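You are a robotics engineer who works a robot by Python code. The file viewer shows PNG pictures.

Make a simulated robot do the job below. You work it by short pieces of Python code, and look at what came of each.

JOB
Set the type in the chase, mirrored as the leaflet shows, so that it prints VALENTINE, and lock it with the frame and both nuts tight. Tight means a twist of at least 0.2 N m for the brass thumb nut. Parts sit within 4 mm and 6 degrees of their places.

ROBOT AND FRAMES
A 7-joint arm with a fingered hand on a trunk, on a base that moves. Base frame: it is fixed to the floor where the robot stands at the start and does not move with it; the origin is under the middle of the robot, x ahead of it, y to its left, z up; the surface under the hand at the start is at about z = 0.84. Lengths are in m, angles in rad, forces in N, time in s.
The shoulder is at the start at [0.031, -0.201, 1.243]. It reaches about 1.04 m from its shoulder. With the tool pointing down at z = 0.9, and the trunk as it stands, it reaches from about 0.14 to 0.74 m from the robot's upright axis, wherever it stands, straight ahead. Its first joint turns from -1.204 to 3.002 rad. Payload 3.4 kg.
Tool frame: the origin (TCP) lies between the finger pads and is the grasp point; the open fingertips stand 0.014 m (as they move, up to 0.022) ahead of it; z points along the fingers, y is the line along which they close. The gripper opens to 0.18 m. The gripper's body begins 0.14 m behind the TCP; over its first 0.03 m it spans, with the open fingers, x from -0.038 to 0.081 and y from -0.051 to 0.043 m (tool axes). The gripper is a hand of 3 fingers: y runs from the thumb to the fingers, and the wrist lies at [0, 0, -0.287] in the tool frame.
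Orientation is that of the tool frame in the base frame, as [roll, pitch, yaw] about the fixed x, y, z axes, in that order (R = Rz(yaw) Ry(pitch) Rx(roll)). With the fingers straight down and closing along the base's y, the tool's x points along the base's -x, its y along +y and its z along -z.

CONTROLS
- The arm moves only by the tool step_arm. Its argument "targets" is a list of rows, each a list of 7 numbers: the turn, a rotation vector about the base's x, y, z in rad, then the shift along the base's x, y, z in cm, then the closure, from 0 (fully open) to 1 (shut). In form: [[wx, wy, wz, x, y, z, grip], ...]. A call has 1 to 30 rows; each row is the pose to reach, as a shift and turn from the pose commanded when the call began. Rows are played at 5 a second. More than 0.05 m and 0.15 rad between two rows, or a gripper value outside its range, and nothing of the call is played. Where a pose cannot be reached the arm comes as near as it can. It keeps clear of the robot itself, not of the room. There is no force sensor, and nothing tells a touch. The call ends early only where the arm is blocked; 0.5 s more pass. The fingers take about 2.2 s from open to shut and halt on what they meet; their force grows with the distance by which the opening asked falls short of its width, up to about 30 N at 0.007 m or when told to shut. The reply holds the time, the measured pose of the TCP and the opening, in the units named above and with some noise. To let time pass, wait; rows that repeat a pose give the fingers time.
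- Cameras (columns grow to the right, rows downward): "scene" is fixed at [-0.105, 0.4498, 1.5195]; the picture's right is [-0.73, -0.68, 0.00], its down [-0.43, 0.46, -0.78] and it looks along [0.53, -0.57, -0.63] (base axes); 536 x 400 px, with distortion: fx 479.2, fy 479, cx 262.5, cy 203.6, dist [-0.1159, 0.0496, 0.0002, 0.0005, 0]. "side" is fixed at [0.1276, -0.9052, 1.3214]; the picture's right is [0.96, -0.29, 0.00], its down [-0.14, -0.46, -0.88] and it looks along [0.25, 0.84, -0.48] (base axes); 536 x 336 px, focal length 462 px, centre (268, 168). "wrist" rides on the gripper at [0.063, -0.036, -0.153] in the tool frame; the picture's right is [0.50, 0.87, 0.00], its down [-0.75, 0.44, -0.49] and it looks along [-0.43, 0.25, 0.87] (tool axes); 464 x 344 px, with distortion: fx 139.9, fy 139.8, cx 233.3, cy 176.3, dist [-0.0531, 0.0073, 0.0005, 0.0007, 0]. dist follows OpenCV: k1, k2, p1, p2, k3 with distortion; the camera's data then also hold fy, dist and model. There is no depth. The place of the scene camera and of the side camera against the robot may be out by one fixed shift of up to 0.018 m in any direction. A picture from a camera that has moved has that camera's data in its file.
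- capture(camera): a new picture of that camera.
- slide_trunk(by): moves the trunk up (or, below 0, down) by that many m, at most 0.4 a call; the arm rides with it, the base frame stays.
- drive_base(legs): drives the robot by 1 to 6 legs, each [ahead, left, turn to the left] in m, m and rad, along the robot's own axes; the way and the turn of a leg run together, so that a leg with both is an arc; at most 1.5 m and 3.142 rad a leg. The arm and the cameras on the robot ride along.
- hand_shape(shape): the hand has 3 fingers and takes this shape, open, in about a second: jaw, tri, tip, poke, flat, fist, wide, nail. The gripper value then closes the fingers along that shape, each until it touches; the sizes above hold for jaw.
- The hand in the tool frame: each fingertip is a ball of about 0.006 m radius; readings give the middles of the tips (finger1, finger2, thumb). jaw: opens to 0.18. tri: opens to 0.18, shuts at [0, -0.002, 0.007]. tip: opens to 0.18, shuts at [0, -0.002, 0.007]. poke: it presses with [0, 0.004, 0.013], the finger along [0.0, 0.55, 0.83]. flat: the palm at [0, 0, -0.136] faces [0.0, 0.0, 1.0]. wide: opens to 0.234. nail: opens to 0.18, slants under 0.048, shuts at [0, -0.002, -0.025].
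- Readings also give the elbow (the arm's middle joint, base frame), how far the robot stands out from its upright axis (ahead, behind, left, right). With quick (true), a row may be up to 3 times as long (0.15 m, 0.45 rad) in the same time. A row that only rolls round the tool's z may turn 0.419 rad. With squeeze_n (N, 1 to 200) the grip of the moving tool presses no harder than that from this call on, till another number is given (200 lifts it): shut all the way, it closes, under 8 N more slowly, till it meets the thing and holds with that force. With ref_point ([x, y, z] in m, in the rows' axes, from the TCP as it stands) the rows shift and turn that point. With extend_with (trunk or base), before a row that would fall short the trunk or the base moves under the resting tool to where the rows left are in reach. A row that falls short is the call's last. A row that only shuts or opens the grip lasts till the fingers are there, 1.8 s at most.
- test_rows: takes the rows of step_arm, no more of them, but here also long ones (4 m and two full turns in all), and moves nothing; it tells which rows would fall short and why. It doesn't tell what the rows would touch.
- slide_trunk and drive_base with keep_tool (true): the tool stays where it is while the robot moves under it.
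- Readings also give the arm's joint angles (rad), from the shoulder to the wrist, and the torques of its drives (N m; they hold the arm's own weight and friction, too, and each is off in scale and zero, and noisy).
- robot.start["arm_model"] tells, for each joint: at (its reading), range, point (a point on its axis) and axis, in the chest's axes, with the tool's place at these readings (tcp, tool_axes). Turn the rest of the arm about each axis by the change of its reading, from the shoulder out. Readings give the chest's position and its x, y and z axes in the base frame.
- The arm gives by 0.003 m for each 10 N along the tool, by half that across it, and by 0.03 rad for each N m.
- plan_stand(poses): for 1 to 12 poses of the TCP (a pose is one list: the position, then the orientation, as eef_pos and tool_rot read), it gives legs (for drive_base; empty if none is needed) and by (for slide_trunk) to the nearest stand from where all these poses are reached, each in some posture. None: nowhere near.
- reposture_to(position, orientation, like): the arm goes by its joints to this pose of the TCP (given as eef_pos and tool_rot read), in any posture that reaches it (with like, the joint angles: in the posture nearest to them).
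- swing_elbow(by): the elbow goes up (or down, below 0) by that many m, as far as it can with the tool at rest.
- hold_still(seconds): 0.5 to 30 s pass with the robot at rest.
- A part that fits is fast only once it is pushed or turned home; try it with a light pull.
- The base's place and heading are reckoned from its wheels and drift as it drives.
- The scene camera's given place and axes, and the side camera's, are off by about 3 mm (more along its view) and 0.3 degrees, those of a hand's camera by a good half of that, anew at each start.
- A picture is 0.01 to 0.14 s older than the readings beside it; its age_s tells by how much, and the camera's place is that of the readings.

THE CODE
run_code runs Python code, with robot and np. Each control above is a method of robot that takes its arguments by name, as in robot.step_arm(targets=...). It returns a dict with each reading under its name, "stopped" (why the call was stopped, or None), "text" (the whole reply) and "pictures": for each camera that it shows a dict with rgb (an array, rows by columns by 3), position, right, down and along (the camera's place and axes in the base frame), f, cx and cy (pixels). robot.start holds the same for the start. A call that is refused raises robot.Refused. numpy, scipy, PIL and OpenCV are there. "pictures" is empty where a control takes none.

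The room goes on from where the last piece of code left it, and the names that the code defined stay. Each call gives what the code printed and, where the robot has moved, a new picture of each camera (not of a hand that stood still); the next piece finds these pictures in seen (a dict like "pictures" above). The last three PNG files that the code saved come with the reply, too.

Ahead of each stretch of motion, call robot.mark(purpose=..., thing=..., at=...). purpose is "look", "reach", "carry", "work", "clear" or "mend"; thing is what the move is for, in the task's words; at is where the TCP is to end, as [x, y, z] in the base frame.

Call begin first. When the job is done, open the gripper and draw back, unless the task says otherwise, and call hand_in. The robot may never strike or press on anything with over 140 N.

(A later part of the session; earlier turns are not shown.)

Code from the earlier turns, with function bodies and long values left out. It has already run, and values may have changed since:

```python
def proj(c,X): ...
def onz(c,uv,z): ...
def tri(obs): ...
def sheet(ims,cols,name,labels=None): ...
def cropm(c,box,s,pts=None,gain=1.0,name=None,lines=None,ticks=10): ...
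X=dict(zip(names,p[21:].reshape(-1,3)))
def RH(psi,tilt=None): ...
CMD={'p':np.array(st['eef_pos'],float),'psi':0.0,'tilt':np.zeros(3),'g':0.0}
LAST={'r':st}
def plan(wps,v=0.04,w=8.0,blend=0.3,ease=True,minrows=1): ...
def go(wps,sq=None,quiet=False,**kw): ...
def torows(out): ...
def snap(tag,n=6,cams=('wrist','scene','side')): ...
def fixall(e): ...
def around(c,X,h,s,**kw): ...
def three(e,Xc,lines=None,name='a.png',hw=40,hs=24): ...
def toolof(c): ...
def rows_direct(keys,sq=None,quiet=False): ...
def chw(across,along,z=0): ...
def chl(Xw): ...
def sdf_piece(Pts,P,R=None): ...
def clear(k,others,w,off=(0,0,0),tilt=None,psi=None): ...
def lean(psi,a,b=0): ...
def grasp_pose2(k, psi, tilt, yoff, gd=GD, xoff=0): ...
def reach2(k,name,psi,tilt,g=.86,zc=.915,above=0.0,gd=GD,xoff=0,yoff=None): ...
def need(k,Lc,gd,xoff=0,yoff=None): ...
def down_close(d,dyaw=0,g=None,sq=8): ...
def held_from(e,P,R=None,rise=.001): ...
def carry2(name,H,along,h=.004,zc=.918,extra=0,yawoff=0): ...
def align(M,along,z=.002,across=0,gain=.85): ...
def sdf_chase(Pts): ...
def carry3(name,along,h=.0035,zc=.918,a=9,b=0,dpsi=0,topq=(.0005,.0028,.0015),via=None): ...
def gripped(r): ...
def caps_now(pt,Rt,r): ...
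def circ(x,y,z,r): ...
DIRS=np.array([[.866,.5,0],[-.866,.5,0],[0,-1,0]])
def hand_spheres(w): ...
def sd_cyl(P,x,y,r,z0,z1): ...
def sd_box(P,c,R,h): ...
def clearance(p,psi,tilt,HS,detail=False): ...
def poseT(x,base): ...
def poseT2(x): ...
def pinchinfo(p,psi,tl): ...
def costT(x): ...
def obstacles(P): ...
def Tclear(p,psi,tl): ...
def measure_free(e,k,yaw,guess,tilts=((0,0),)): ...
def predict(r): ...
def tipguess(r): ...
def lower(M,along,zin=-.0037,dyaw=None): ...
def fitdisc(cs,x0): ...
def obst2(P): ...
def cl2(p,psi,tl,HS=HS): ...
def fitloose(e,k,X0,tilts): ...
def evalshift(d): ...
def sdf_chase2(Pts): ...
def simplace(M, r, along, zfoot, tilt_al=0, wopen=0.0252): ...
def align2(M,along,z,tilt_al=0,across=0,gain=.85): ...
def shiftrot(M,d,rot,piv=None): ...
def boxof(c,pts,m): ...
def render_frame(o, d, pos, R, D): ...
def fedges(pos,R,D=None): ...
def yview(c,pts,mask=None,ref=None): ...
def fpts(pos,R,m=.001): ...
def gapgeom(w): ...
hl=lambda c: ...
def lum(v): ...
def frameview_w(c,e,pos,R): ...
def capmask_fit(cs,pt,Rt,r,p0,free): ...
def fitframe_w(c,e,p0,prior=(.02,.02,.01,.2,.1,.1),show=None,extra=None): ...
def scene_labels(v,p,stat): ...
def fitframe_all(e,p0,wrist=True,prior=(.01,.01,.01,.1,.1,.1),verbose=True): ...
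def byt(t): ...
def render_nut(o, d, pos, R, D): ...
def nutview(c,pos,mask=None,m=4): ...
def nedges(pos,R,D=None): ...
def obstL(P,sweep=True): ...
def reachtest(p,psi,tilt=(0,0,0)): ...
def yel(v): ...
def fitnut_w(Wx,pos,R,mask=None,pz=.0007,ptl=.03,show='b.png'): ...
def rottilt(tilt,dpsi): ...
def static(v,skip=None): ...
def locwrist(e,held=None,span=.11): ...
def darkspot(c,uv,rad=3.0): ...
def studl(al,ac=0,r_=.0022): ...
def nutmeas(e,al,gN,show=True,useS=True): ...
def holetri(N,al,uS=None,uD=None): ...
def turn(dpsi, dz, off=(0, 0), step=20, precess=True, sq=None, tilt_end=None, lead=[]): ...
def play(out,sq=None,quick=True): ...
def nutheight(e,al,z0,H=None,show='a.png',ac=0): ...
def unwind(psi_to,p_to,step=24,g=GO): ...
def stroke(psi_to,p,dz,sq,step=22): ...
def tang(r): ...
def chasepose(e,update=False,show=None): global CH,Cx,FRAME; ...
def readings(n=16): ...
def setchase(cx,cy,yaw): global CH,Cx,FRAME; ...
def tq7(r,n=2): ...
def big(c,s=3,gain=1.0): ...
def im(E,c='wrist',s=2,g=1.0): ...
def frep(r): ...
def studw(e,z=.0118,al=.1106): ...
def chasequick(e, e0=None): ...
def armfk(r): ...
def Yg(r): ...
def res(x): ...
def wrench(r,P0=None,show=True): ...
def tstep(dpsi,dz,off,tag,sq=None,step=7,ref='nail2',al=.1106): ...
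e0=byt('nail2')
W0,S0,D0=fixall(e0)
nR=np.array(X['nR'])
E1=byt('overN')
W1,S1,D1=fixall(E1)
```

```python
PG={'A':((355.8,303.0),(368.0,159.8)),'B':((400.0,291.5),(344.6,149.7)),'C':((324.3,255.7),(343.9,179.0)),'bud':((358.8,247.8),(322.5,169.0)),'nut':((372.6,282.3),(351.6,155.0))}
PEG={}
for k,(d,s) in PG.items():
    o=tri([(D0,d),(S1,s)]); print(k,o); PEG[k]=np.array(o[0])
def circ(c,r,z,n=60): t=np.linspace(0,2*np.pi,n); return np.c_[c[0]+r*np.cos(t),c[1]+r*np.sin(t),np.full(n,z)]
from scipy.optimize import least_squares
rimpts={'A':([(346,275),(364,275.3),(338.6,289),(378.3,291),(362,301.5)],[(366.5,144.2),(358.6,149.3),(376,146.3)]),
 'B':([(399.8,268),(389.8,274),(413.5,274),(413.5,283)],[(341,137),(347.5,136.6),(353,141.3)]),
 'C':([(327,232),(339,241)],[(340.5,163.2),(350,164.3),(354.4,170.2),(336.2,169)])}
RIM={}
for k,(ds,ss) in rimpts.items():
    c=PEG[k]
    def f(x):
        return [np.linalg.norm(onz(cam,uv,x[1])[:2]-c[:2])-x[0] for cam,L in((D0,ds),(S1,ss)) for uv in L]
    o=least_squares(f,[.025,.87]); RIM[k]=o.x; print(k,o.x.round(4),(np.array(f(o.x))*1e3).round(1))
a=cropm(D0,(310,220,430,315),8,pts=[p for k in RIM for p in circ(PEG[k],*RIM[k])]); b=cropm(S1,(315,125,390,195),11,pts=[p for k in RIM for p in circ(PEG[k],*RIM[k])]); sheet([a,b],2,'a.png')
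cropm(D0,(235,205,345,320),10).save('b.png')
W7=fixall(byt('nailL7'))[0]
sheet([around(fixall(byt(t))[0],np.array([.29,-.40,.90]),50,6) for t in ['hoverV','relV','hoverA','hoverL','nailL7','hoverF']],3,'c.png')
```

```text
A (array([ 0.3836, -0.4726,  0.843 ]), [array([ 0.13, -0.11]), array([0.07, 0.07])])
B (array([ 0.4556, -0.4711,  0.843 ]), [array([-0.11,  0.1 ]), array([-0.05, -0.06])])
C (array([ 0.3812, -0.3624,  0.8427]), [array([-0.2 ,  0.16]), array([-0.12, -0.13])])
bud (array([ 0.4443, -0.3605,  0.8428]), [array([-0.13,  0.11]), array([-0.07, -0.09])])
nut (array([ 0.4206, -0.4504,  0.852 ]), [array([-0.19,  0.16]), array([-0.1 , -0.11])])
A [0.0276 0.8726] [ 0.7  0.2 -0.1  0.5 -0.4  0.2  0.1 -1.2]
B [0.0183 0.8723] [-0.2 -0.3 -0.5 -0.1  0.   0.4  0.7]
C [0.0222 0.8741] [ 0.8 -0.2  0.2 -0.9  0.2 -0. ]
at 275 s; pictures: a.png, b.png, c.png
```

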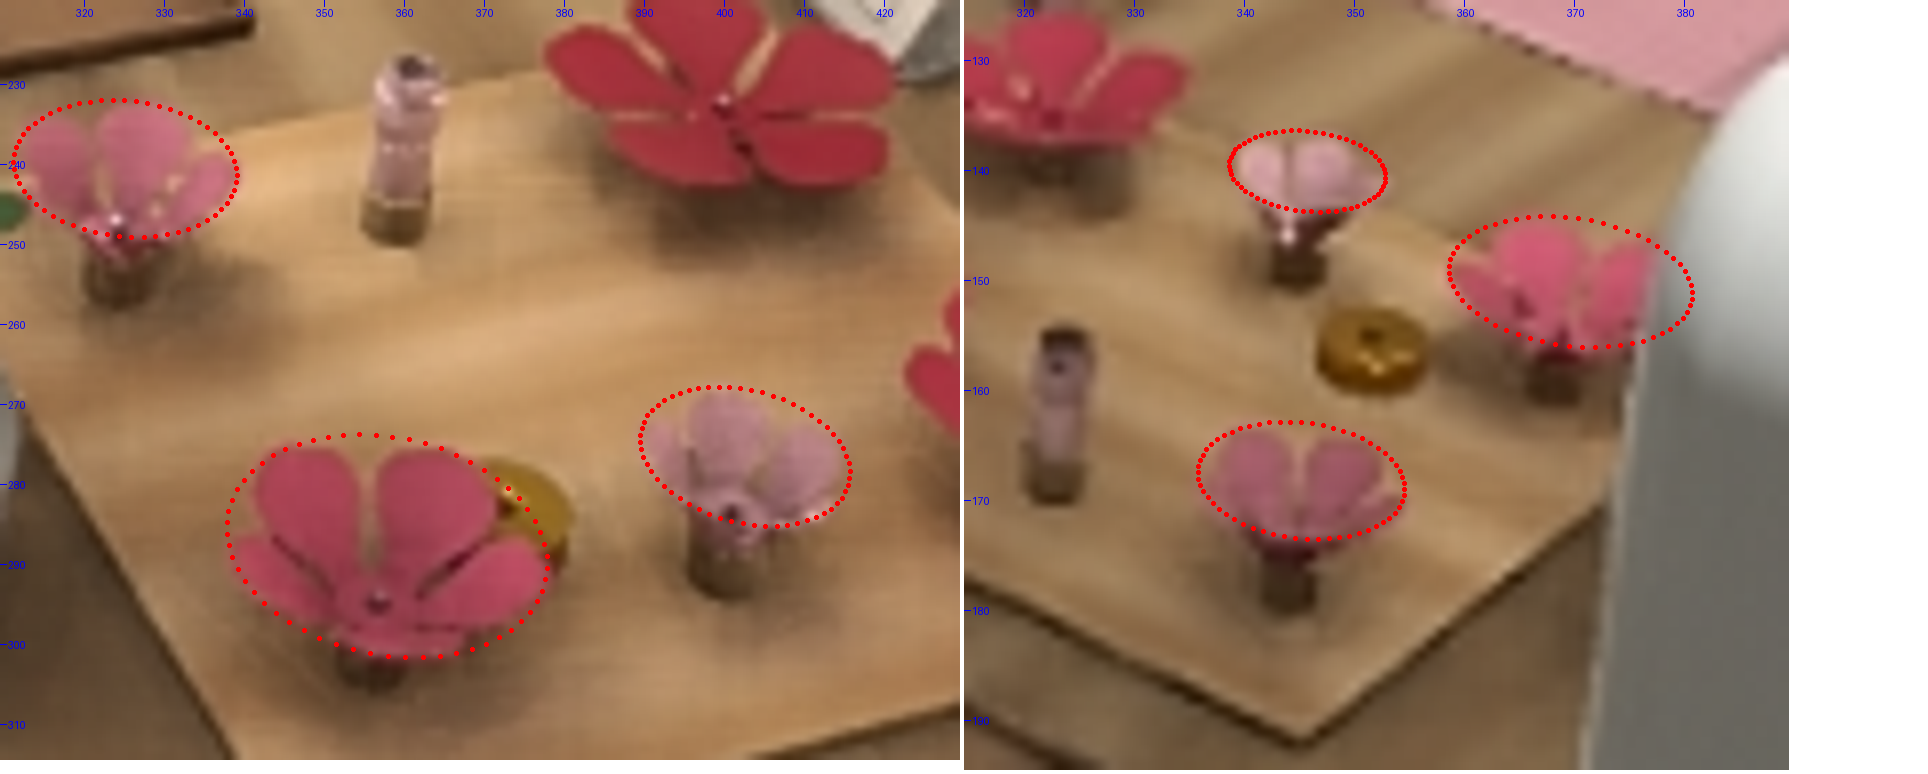

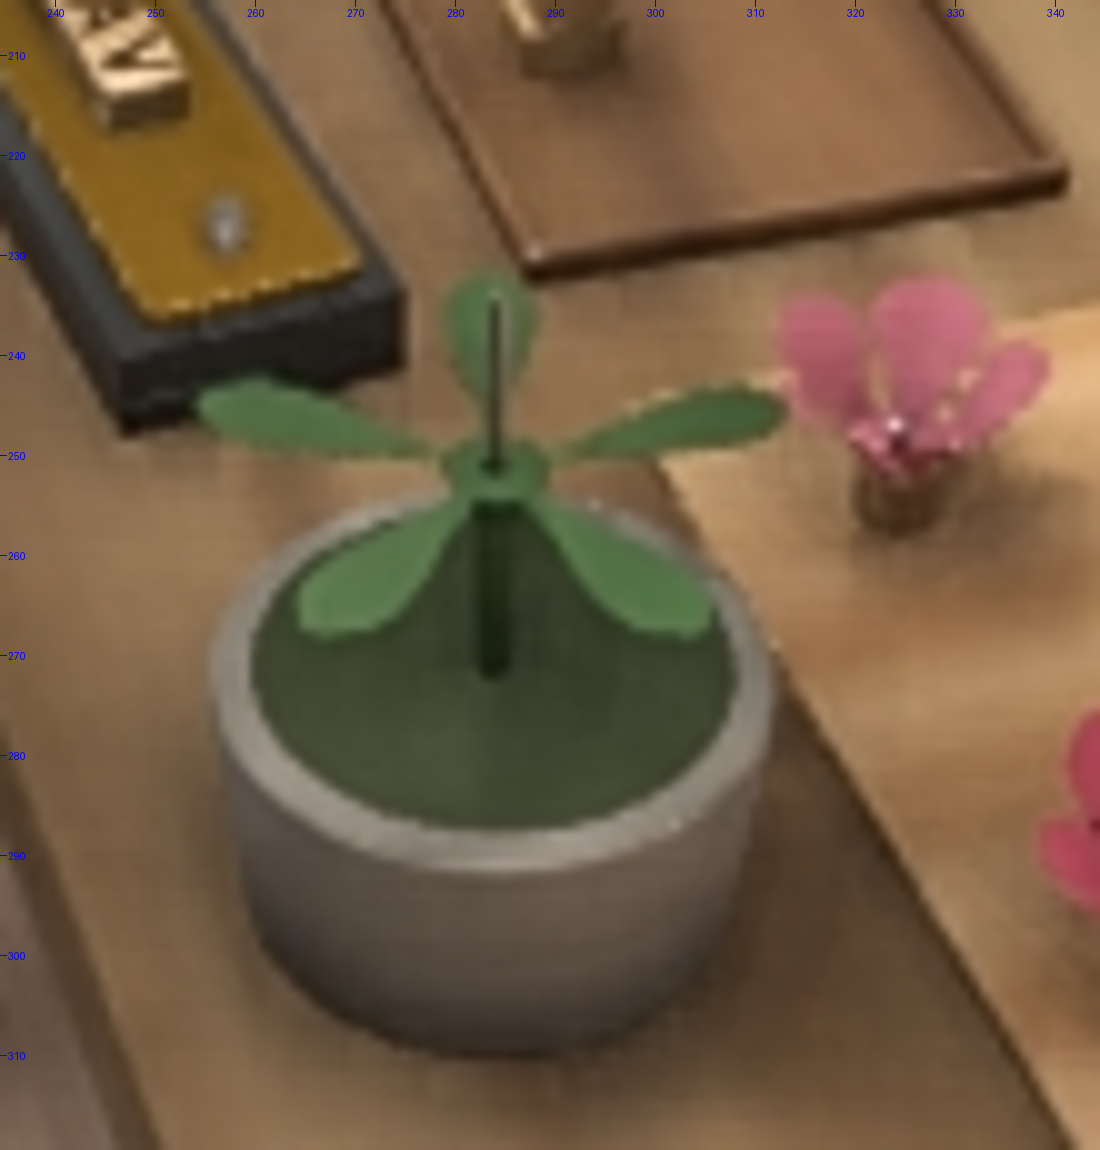

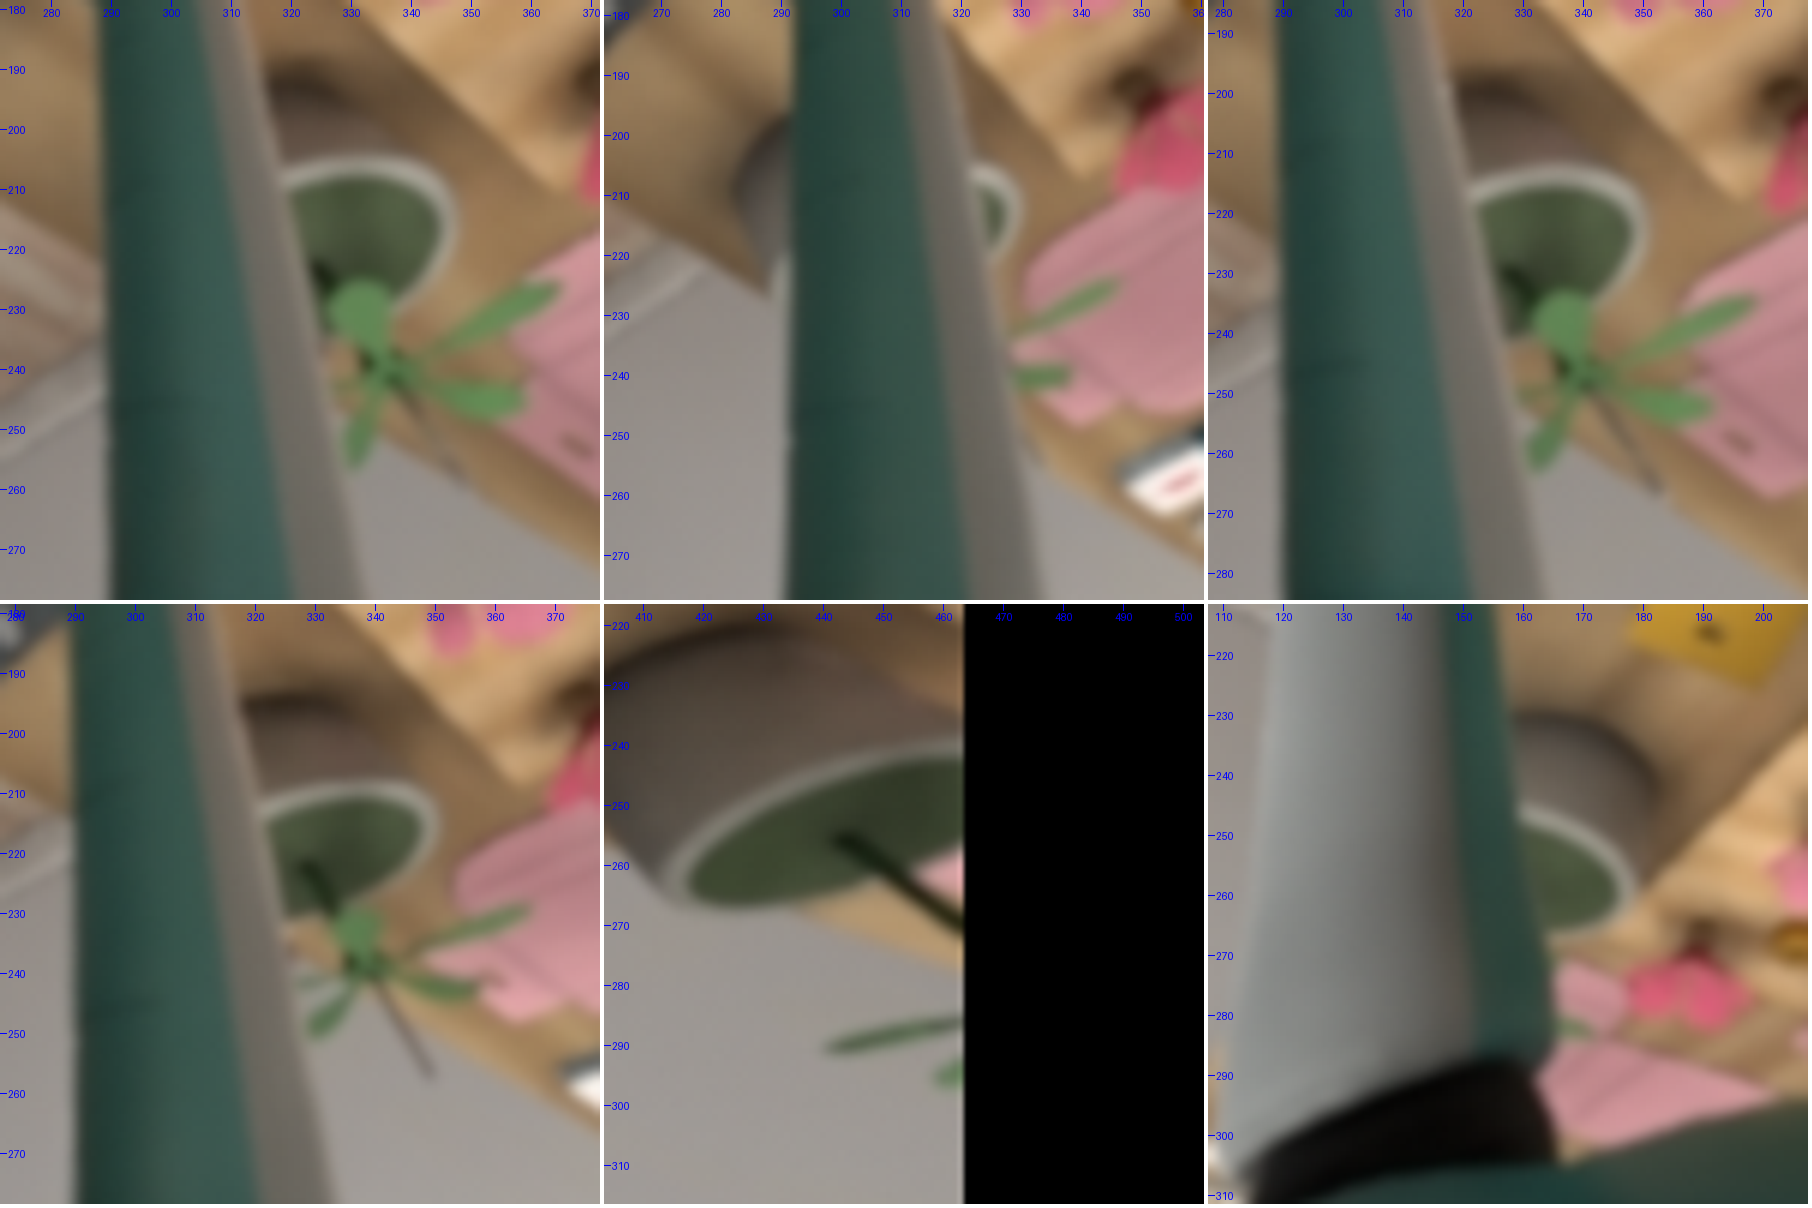

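```python
WL=fixall(byt('hoverL'))[0]; WA=fixall(byt('hoverA'))[0]; WV=fixall(byt('hoverV'))[0]
for k,d,l,a in(('top',(283.8,233.8),(349.5,257.5),(353,266.5)),('hub',(283.8,251),(338,238),(340,246)),('soil',(283.8,271.5),(328,221.5),(327,229))):
    o=tri([(D0,d),(WL,l),(WA,a)]); print(k,o); PEG['pl_'+k]=np.array(o[0])
zh=PEG['pl_hub'][2]
for uv in[(283.5,231.5),(254,245),(313,245.5),(265,267),(305,267)]: print('leaf',onz(D0,uv,zh+.003).round(4))
print('leaf right',tri([(D0,(313,245.5)),(WL,(366,229)),(WA,(369,234.5))]))
print('pot rim',[onz(D0,uv,PEG['pl_soil'][2]).round(4) for uv in[(255.5,272),(312.3,272),(284,291.5)]])
print('right stud',chw(0,-.1106))
def sd_flower(P,k,z0=.854,r0=.007):
    c=PEG[k]; R_,z1=RIM[k]; rr=np.hypot(P[:,0]-c[0],P[:,1]-c[1]); z=P[:,2]
    A_=np.array([r0,z0]); B_=np.array([R_,z1]); Q=np.c_[rr,z]; t=np.clip((Q-A_)@(B_-A_)/((B_-A_)@(B_-A_)),0,1); d=np.linalg.norm(Q-A_-t[:,None]*(B_-A_),axis=1)
    ins=(z<z1)&(z>z0)&(rr<r0+(R_-r0)*(z-z0)/(z1-z0)); d=np.where(ins,-d,d); dp=np.where(z<z0,rr-r0,9); return np.minimum(d,dp)
RIM['bud']=np.array([.008,.885])
nR=PEG['nut'].copy(); zb=.843
def clear(psi,dx,dy,w,tilt=None,zs=np.linspace(0,.04,17)):
    P,Rr,tg=hand_spheres(w); R=RH(psi,tilt); best=9
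    for dz in zs:
        Q=np.array([nR[0]+dx,nR[1]+dy,zb+.014+dz])+P@R.T
        best=min(best,min((sd_flower(Q,k)-Rr).min() for k in('A','B','C','bud')))
    return best*1e3
res_=[]
for psi in np.arange(-10,16,2.):
    for dx in np.arange(-.001,.0061,.001):
        for dy in np.arange(-.001,.0061,.001):
            if np.hypot(dx,dy)>.0055: continue
            res_.append((clear(psi,dx,dy,.034,zs=np.linspace(0,.03,7)),psi,dx,dy))
res_.sort(reverse=True); print(np.array(res_[:12]).round(4))
```

```text
top (array([ 0.2924, -0.4158,  0.9447]), [array([-0.13,  0.03]), array([-0.1 ,  0.11]), array([ 0.25, -0.15])])
hub (array([ 0.2932, -0.415 ,  0.9139]), [array([-0.05,  0.05]), array([0.43, 0.4 ]), array([-0.43, -0.43])])
soil (array([ 0.2919, -0.4181,  0.8792]), [array([-0.48,  0.08]), array([0.02, 0.22]), array([ 0.38, -0.37])])
leaf [ 0.3062 -0.3751  0.9169]
leaf [ 0.2557 -0.3931  0.9169]
leaf [ 0.3357 -0.4191  0.9169]
leaf [ 0.2573 -0.4429  0.9169]
leaf [ 0.3084 -0.4587  0.9169]
leaf right (array([ 0.3353, -0.419 ,  0.9167]), [array([-0.27,  0.15]), array([0.4 , 0.55]), array([-0.12, -0.62])])
pot rim [array([ 0.2534, -0.4071,  0.8792]), array([ 0.3315, -0.4312,  0.8792]), array([ 0.28  , -0.4565,  0.8792])]
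right stud [ 0.2904 -0.2819  0.8562]
[[ 3.4028 -2.      0.005   0.    ]
 [ 3.1483 -2.      0.005   0.001 ]
 [ 3.1306  0.      0.004   0.001 ]
 [ 2.9612 -4.      0.005  -0.001 ]
 [ 2.9437  0.      0.004   0.002 ]
 [ 2.9376 -2.      0.005   0.002 ]
 [ 2.8838  6.      0.001   0.005 ]
 [ 2.841  -4.      0.005   0.    ]
 [ 2.8292  2.      0.003   0.003 ]
 [ 2.8127  4.      0.002   0.004 ]
 [ 2.7977 -2.      0.004   0.    ]
 [ 2.7936  0.      0.004   0.003 ]]
at 275 s; pictures: none, as the robot has not moved
```

```python
c0=chw(.0008,.1088,0); up=lambda z: c0+[0,0,z]
robot.mark(purpose='clear',thing='left brass thumb nut',at=[float(x) for x in up(.05)+[.008,-.02,0]])
r=rows_direct([dict(p=(CMD['p']+up(-.0150))/2,g=.8),dict(p=up(-.0135)),dict(p=up(-.004)),dict(p=up(.016),psi=176),dict(p=up(.038)+[.003,-.008,0],psi=181),dict(p=up(.05)+[.008,-.02,0],psi=185)])
frep(r)
r=robot.hand_shape(shape='jaw'); LAST['r']=r; CMD['g']=0.; frep(r)
e=snap('relNL'); p=chasepose(e,update=True)
print(nutheight(e,.1106,.0118,show='b.png'))
three(e,chw(0,.09,.010),hw=40,hs=28)
```

```text
t 276.8 stopped None pos [0.2812, -0.0816, 0.907] err mm [-0.5  1.6  0.8] rot err deg [ 0.08  0.12 -0.02] w 0.0354 q [1.419, 0.717, -1.55, 2.354, -1.742, 1.599, -0.023]
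   w 0.0354 rad [24.0, 24.3, 24.6] tang [0.4, 0.3, -0.9] z [-24.  -24.6 -24.8] tq [16.21, 1.9, 6.35, 1.64, 0.71, -0.04, -0.05]
   w 0.179 rad [95.9, 96.2, 93.1] tang [-0.7, -0.7, -0.3] z [8.  7.8 8.1] tq [15.51, 1.95, 7.16, 1.46, 0.58, -0.05, -0.1]
chase: left stud [-1.1 -0.1] right stud [-0.1 -0.1] yaw 0.25 14.6
(array([11.38, -0.02,  0.41]), np.float64(1.864))
at 278 s; pictures: scene, wrist, side, b.png, a.png
```

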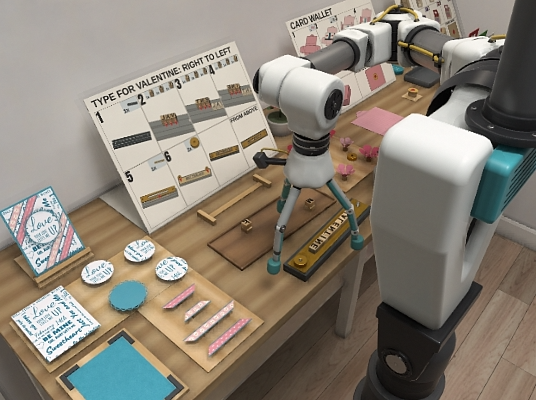

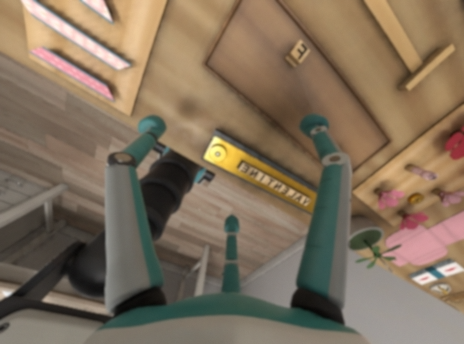

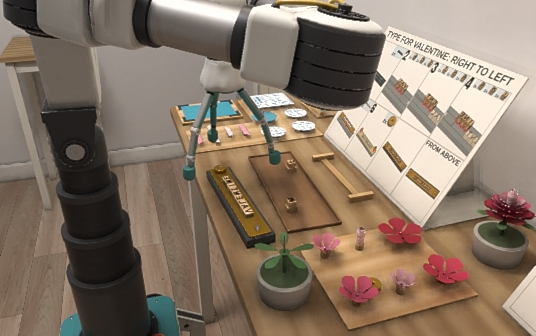

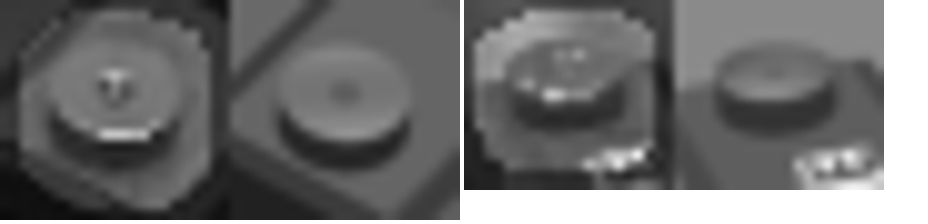

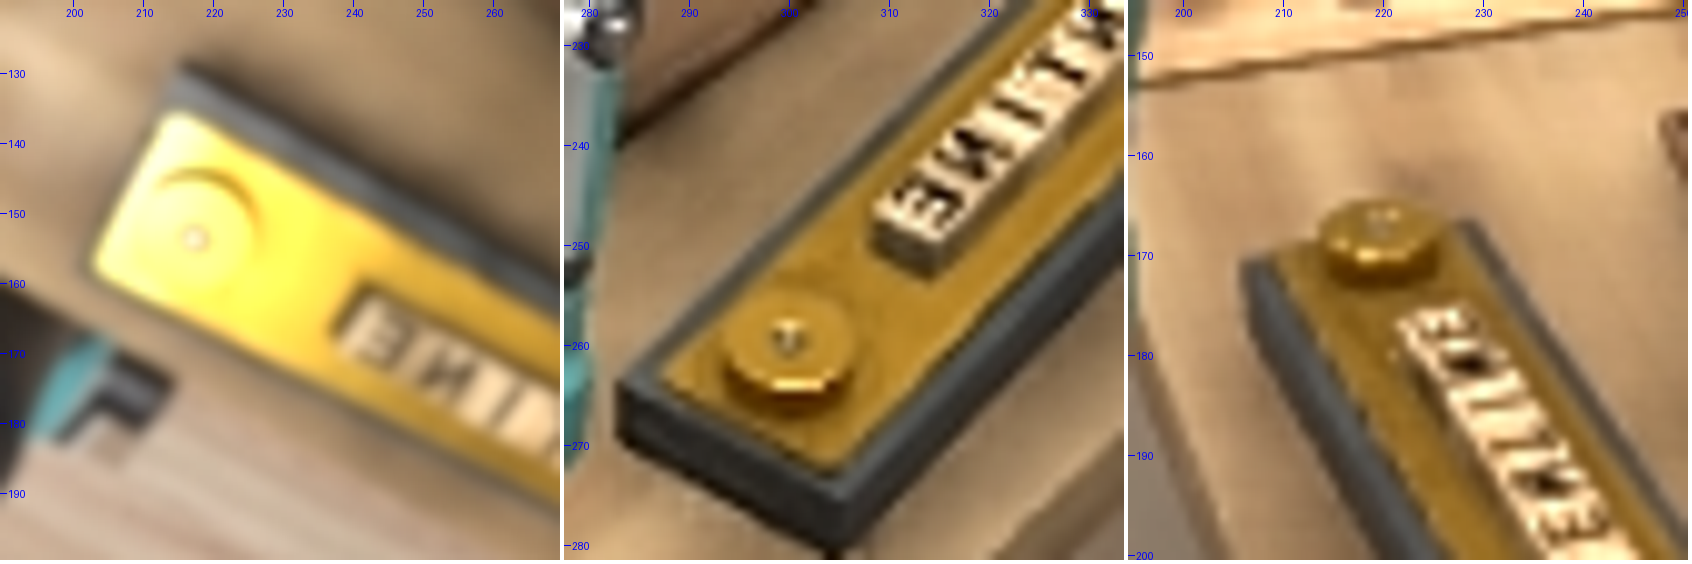

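```python
PS=240.; offN=np.array([.004,.0012,0])
hov=np.r_[nR[:2],.897]+offN-[-.0008,.0015,.001]
wps=[dict(p=np.array([.325,-.19,.935]),psi=203,g=.5),dict(p=np.r_[hov[:2]+[-.008,.02],.93],psi=PS-2,g=1-34/180),dict(p=hov,psi=PS,v=.02)]
out=plan(wps,v=.04,w=8); print(len(out)); t=robot.test_rows(targets=torows(out)); print(t['text'][:900])
print(np.array(out)[:,[0,1,2,3,7]].round(3))
```

```text
16
every row is in reach
fingertips at the last pose, as now bent (base frame): [[0.507, -0.402, 0.889], [0.424, -0.545, 0.889], [0.343, -0.403, 0.89]]
[[  0.284  -0.089   0.908 186.031   0.029]
 [  0.291  -0.106   0.912 188.897   0.108]
 [  0.299  -0.126   0.918 192.285   0.202]
 [  0.307  -0.147   0.923 195.673   0.296]
 [  0.316  -0.167   0.929 199.062   0.391]
 [  0.324  -0.189   0.933 202.706   0.477]
 [  0.336  -0.219   0.934 207.281   0.538]
 [  0.35   -0.255   0.934 212.39    0.583]
 [  0.363  -0.29    0.933 217.5     0.629]
 [  0.377  -0.325   0.932 222.61    0.674]
 [  0.39   -0.36    0.931 227.72    0.72 ]
 [  0.404  -0.395   0.931 232.83    0.765]
 [  0.415  -0.425   0.927 237.034   0.801]
 [  0.421  -0.44    0.914 238.924   0.811]
 [  0.424  -0.448   0.901 239.715   0.811]
 [  0.425  -0.451   0.896 240.      0.811]]
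at 278 s; pictures: scene, wrist, side
```

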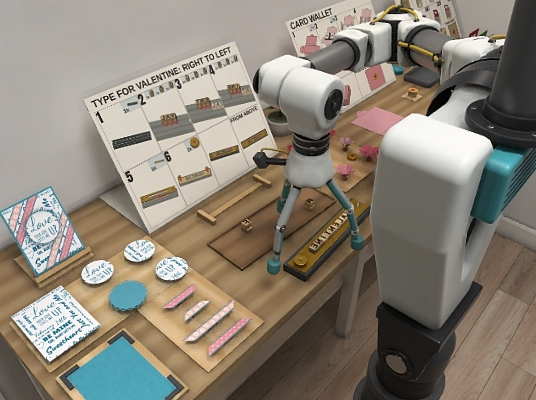

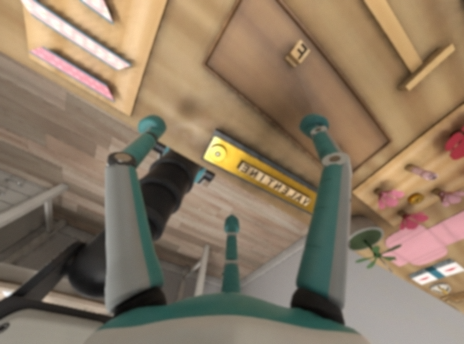

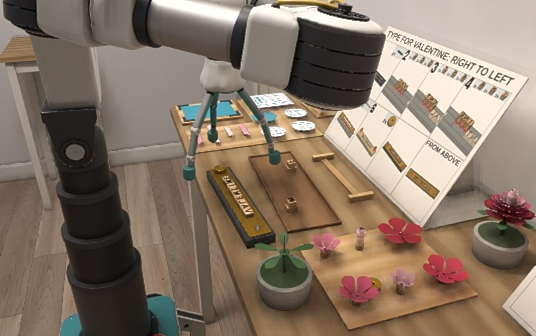

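```python
PL=np.array([.2925,-.416])
def sd_plant(P):
    return np.minimum(np.minimum(sd_cyl(P,*PL,.042,.83,.880),sd_cyl(P,*PL,.046,.910,.920)),sd_cyl(P,*PL,.004,.87,.946))
def pathclear(out):
    b=[]
    for k in out:
        P,Rr,tg=hand_spheres(180*(1-k[7])/1e3); Q=k[:3]+P@RH(k[3],k[4:7]).T
        b.append((min((sd_plant(Q)-Rr).min(),1)*1e3,min((sd_flower(Q,n)-Rr).min() for n in('A','B','C','bud'))*1e3))
    return np.array(b).round(0).T
print(pathclear(out))
if pathclear(out)[0].min()>12:
    robot.mark(purpose='reach',thing='second brass thumb nut',at=[float(x) for x in np.r_[hov[:2],.856]])
    r=go(wps,v=.04,w=8); frep(r)
    e=snap('overNR'); Wx,Sx,Dx=fixall(e); pt,Rt=toolof(Wx); print('tool',pt.round(4))
    L=[p for k in 'AB' for p in circ(PEG[k],*RIM[k])]+list(circ(nR,.0125,.852,24))
    around(Wx,nR+[0,-.01,.015],60,9,pts=L,gain=1.1).save('a.png')
    around(Dx,nR+[0,-.01,.025],50,9,gain=1.1).save('b.png')
```

```text
[[224. 202. 178. 156. 137. 116.  88.  59.  37.  28.  34.  36.  35.  36.  35.  35.]
 [199. 191. 181. 170. 156. 134. 103.  70.  46.  40.  30.  30.  36.  24.  13.   9.]]
t 281.7 stopped None pos [0.4252, -0.4532, 0.8953] err mm [-0.2 -2.5 -0.7] rot err deg [-0.03  0.06  0.1 ] w 0.0323 q [1.367, 1.473, -1.475, 1.77, -1.627, 1.44, -2.32]
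   w 0.0323 rad [22.2, 23.2, 23.2] tang [-1.0, 0.7, 0.1] z [6.8 6.1 7.1] tq [11.13, 6.0, 9.18, 0.8, 0.66, 0.12, -0.04]
tool [ 0.4263 -0.4507  0.8962]
at 282 s; pictures: scene, wrist, side, a.png, b.png
```

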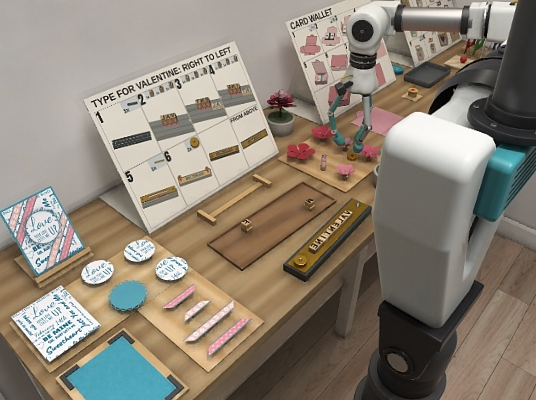

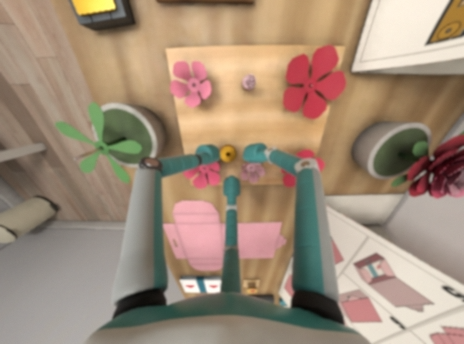

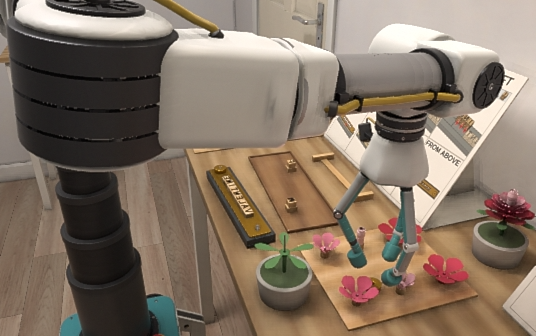

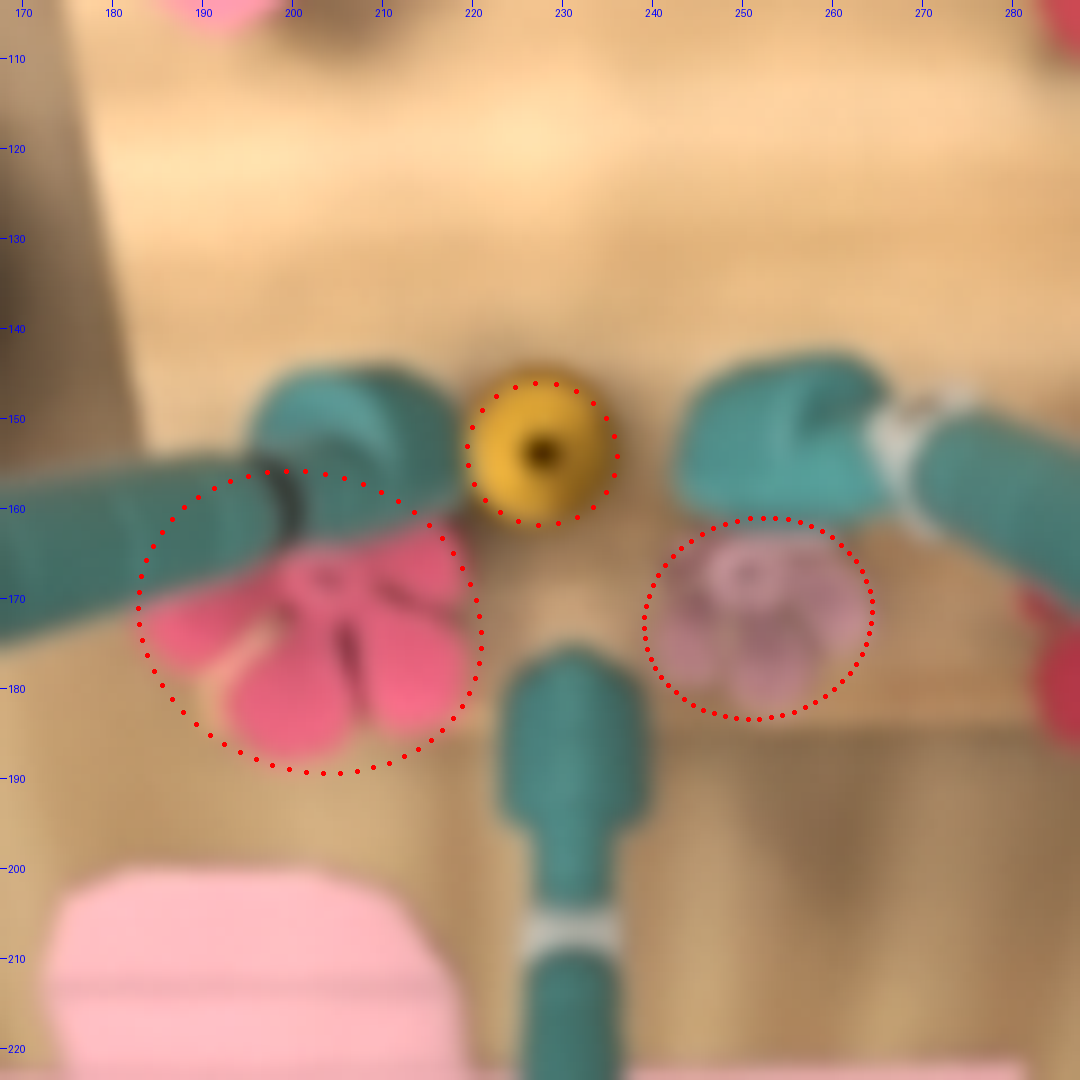

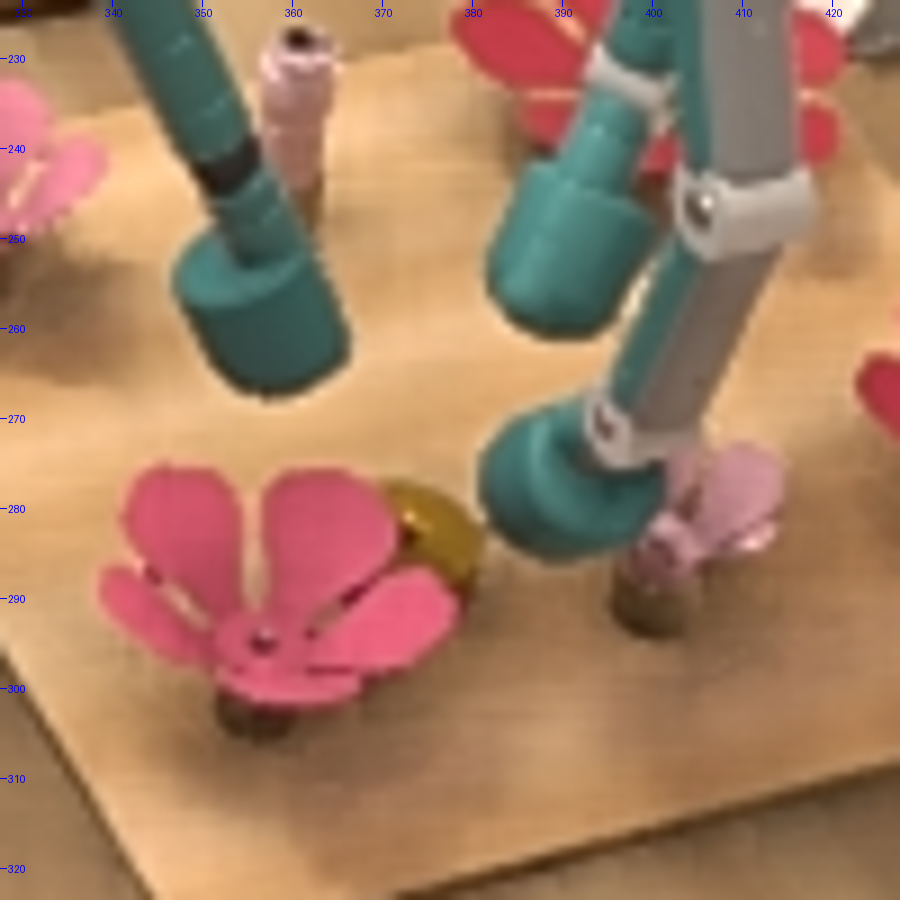

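```python
Pn=onz(Wx,darkspot(Wx,(227.7,153.8)),.8515); print('nut by wrist',Pn.round(4),'vs',nR.round(4))
for psi,dx,dy,w in[(239,.0046,.0014,.035),(240,.0046,.0014,.035),(239,.0046,.0012,.036),(238,.005,.001,.036),(240,.004,.0015,.034)]:
    P,Rr,tg=hand_spheres(w); o=[]
    for k in 'AB':
        d=np.array([(sd_flower(np.array([nR[0]+dx,nR[1]+dy,zb+.014+dz])+P@RH(psi).T,k)-Rr) for dz in np.linspace(0,.04,17)]).min(0); o.append([round(d[tg==i].min()*1e3,1) for i in range(3)])
    print(psi,dx,dy,w,o,'nut gaps',[round((w/2+.006-.0185+np.array([dx,dy])@(RH(psi)@d)[:2])*1e3,1) for d in DIRS])
offs=pt-CMD['p']; print(offs)
```

```text
nut by wrist [ 0.4216 -0.4506  0.8515] vs [ 0.4206 -0.4504  0.852 ]
239 0.0046 0.0014 0.035 [[np.float64(38.9), np.float64(3.7), np.float64(4.2)], [np.float64(7.7), np.float64(3.1), np.float64(37.9)]] nut gaps [np.float64(9.7), np.float64(3.5), np.float64(1.8)]
240 0.0046 0.0014 0.035 [[np.float64(38.9), np.float64(4.1), np.float64(3.7)], [np.float64(8.1), np.float64(2.6), np.float64(37.8)]] nut gaps [np.float64(9.7), np.float64(3.6), np.float64(1.7)]
239 0.0046 0.0012 0.036 [[np.float64(39.3), np.float64(3.7), np.float64(4.1)], [np.float64(7.6), np.float64(3.3), np.float64(38.2)]] nut gaps [np.float64(10.1), np.float64(4.2), np.float64(2.2)]
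238 0.005 0.001 0.036 [[np.float64(39.5), np.float64(3.7), np.float64(4.5)], [np.float64(6.9), np.float64(3.4), np.float64(37.8)]] nut gaps [np.float64(10.4), np.float64(4.3), np.float64(1.8)]
240 0.004 0.0015 0.034 [[np.float64(37.9), np.float64(3.5), np.float64(3.5)], [np.float64(8.2), np.float64(3.0), np.float64(37.9)]] nut gaps [np.float64(8.7), np.float64(3.0), np.float64(1.8)]
[0.0009 0.     0.0002]
at 282 s; pictures: none, as the robot has not moved
```

```python
pg=np.array([.4245,-.4492,.8567])
r=go([dict(p=np.r_[pg[:2],.892],psi=239,g=1-36/180,v=.005),dict(p=pg,v=.009)]); frep(r); wrench(r)
e=snap('atNR'); Wx,Sx,Dx=fixall(e); pt,Rt=toolof(Wx); print('tool',pt.round(4))
Pn=onz(Wx,darkspot(Wx,proj(Wx,nR)),.8515); print('nut',Pn.round(4),'in tool',(Rt.T@(Pn-pt)*1e3).round(1))
L=[p for k in 'AB' for p in circ(PEG[k],*RIM[k],24)]
sheet([around(Wx,nR+[0,-.01,.015],60,7,pts=L,gain=1.1),around(Dx,nR+[0,-.01,.025],46,9,gain=1.1)],2,'a.png')
```

```text
t 283.4 stopped None pos [0.4234, -0.448, 0.8596] err mm [-1.1  1.2  2.9] rot err deg [0.1  0.05 0.19] w 0.0345 q [1.306, 1.459, -1.503, 1.765, -1.653, 1.356, -2.292]
   w 0.0345 rad [24.5, 23.7, 23.7] tang [0.3, 0.5, -0.2] z [7.5 7.6 8. ] tq [9.63, 6.2, 8.67, 1.13, 0.61, -0.13, -0.08]
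   F base [ 0.3  0.3 -1.5] F tool [0.4 0.1 1.5] cw twist 0.008 +- [0.36 0.32 0.8  0.05]
tool [ 0.421  -0.4475  0.8593]
nut [ 0.4206 -0.4517  0.8515] in tool [-3.8  1.8  7.8]
at 283 s; pictures: scene, wrist, side, a.png
```

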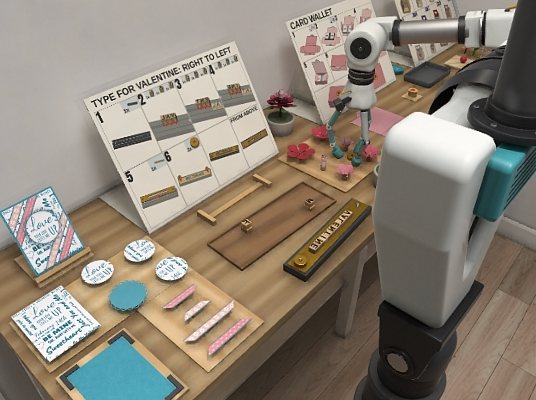

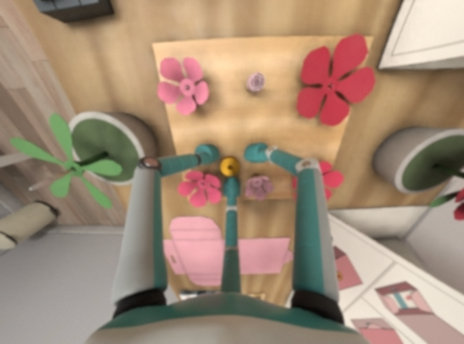

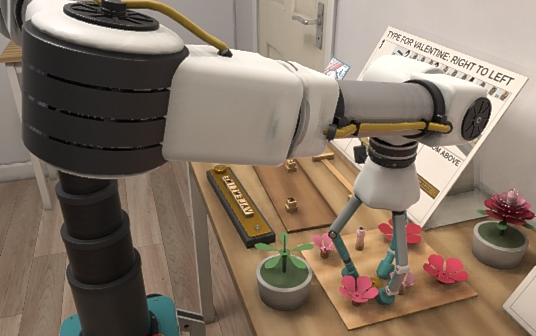

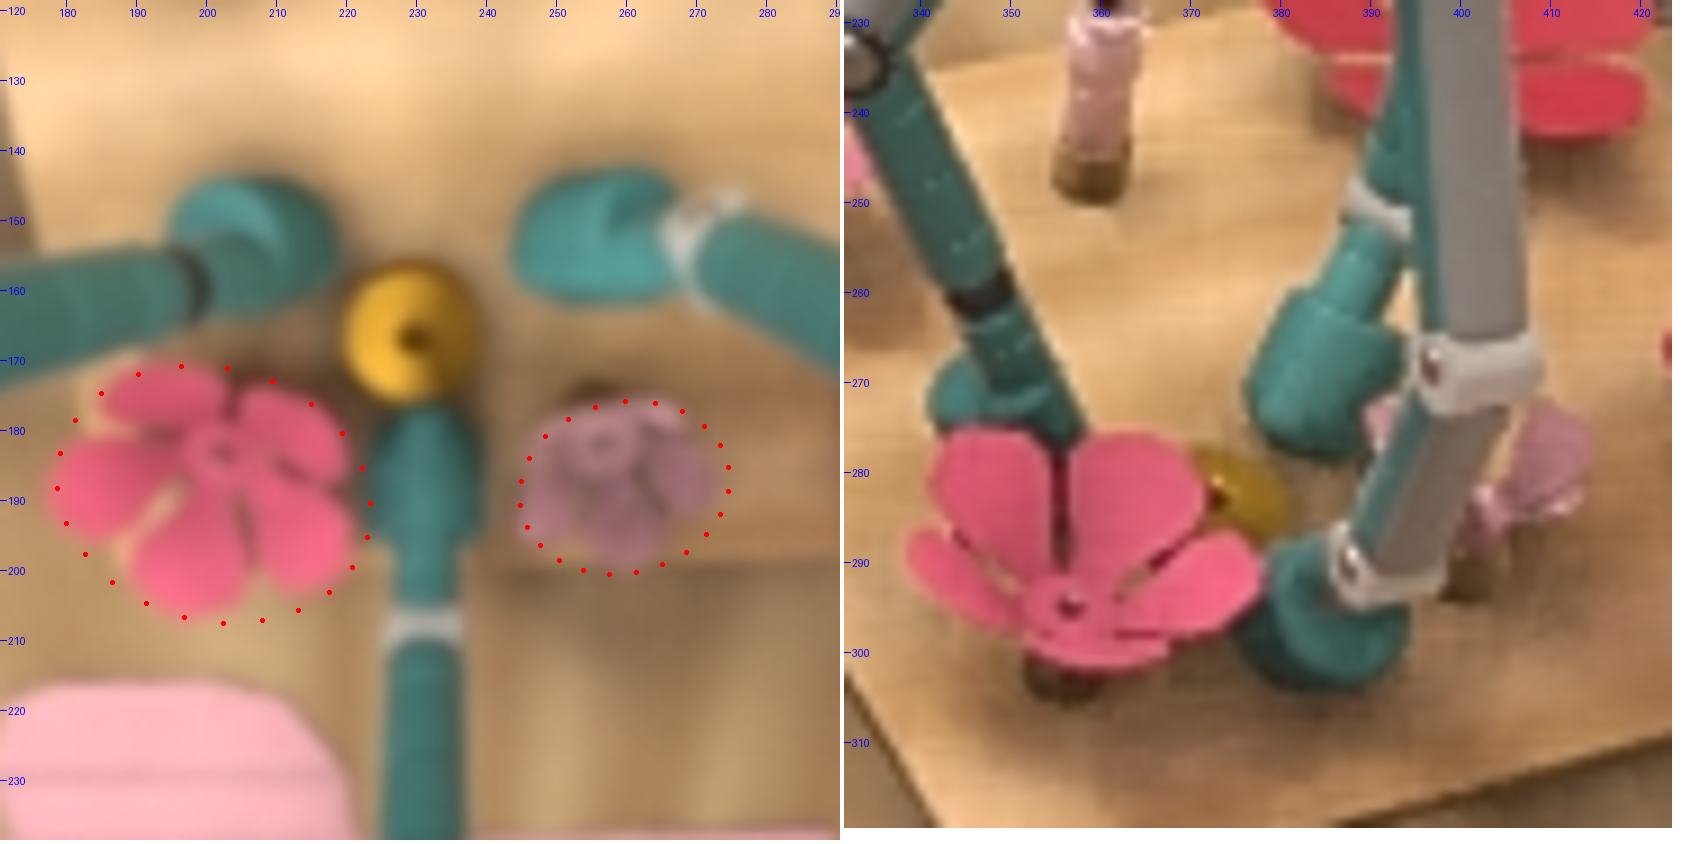

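```python
pg2=pg+[.0018,-.001,-.0025]
r=rows_direct([dict(p=pg2),dict(p=pg2),dict(g=1-14/180)],sq=5); frep(r); wrench(r)
e=snap('gripNR'); Wx,Sx,Dx=fixall(e); pt,Rt=toolof(Wx); print('tool',pt.round(4))
Pn=onz(Wx,darkspot(Wx,proj(Wx,np.r_[pt[:2],.8515])),.8515); print('nut',Pn.round(4),'in tool',(Rt.T@(Pn-pt)*1e3).round(1))
sheet([around(Wx,nR+[0,-.01,.015],60,7,pts=L,gain=1.1),around(Dx,nR+[0,-.01,.025],46,9,gain=1.1)],2,'a.png')
```

```text
t 284.8 stopped None pos [0.4235, -0.4494, 0.8585] err mm [-2.8  0.8  4.3] rot err deg [0.06 0.21 0.19] w 0.0272 q [1.304, 1.457, -1.503, 1.756, -1.653, 1.353, -2.297]
   w 0.0272 rad [16.0, 17.4, 16.9] tang [0.3, -0.6, -0.1] z [5.8 6.6 5.5] tq [9.6, 6.45, 8.04, 1.28, 0.31, -0.41, -0.01]
   F base [ 1.2  0.1 -3.8] F tool [0.7 1.  3.8] cw twist 0.067 +- [0.36 0.32 0.8  0.05]
tool [ 0.4227 -0.4477  0.858 ]
nut [ 0.422  -0.4491  0.8515] in tool [-1.5  0.1  6.5]
at 285 s; pictures: scene, wrist, side, a.png
```

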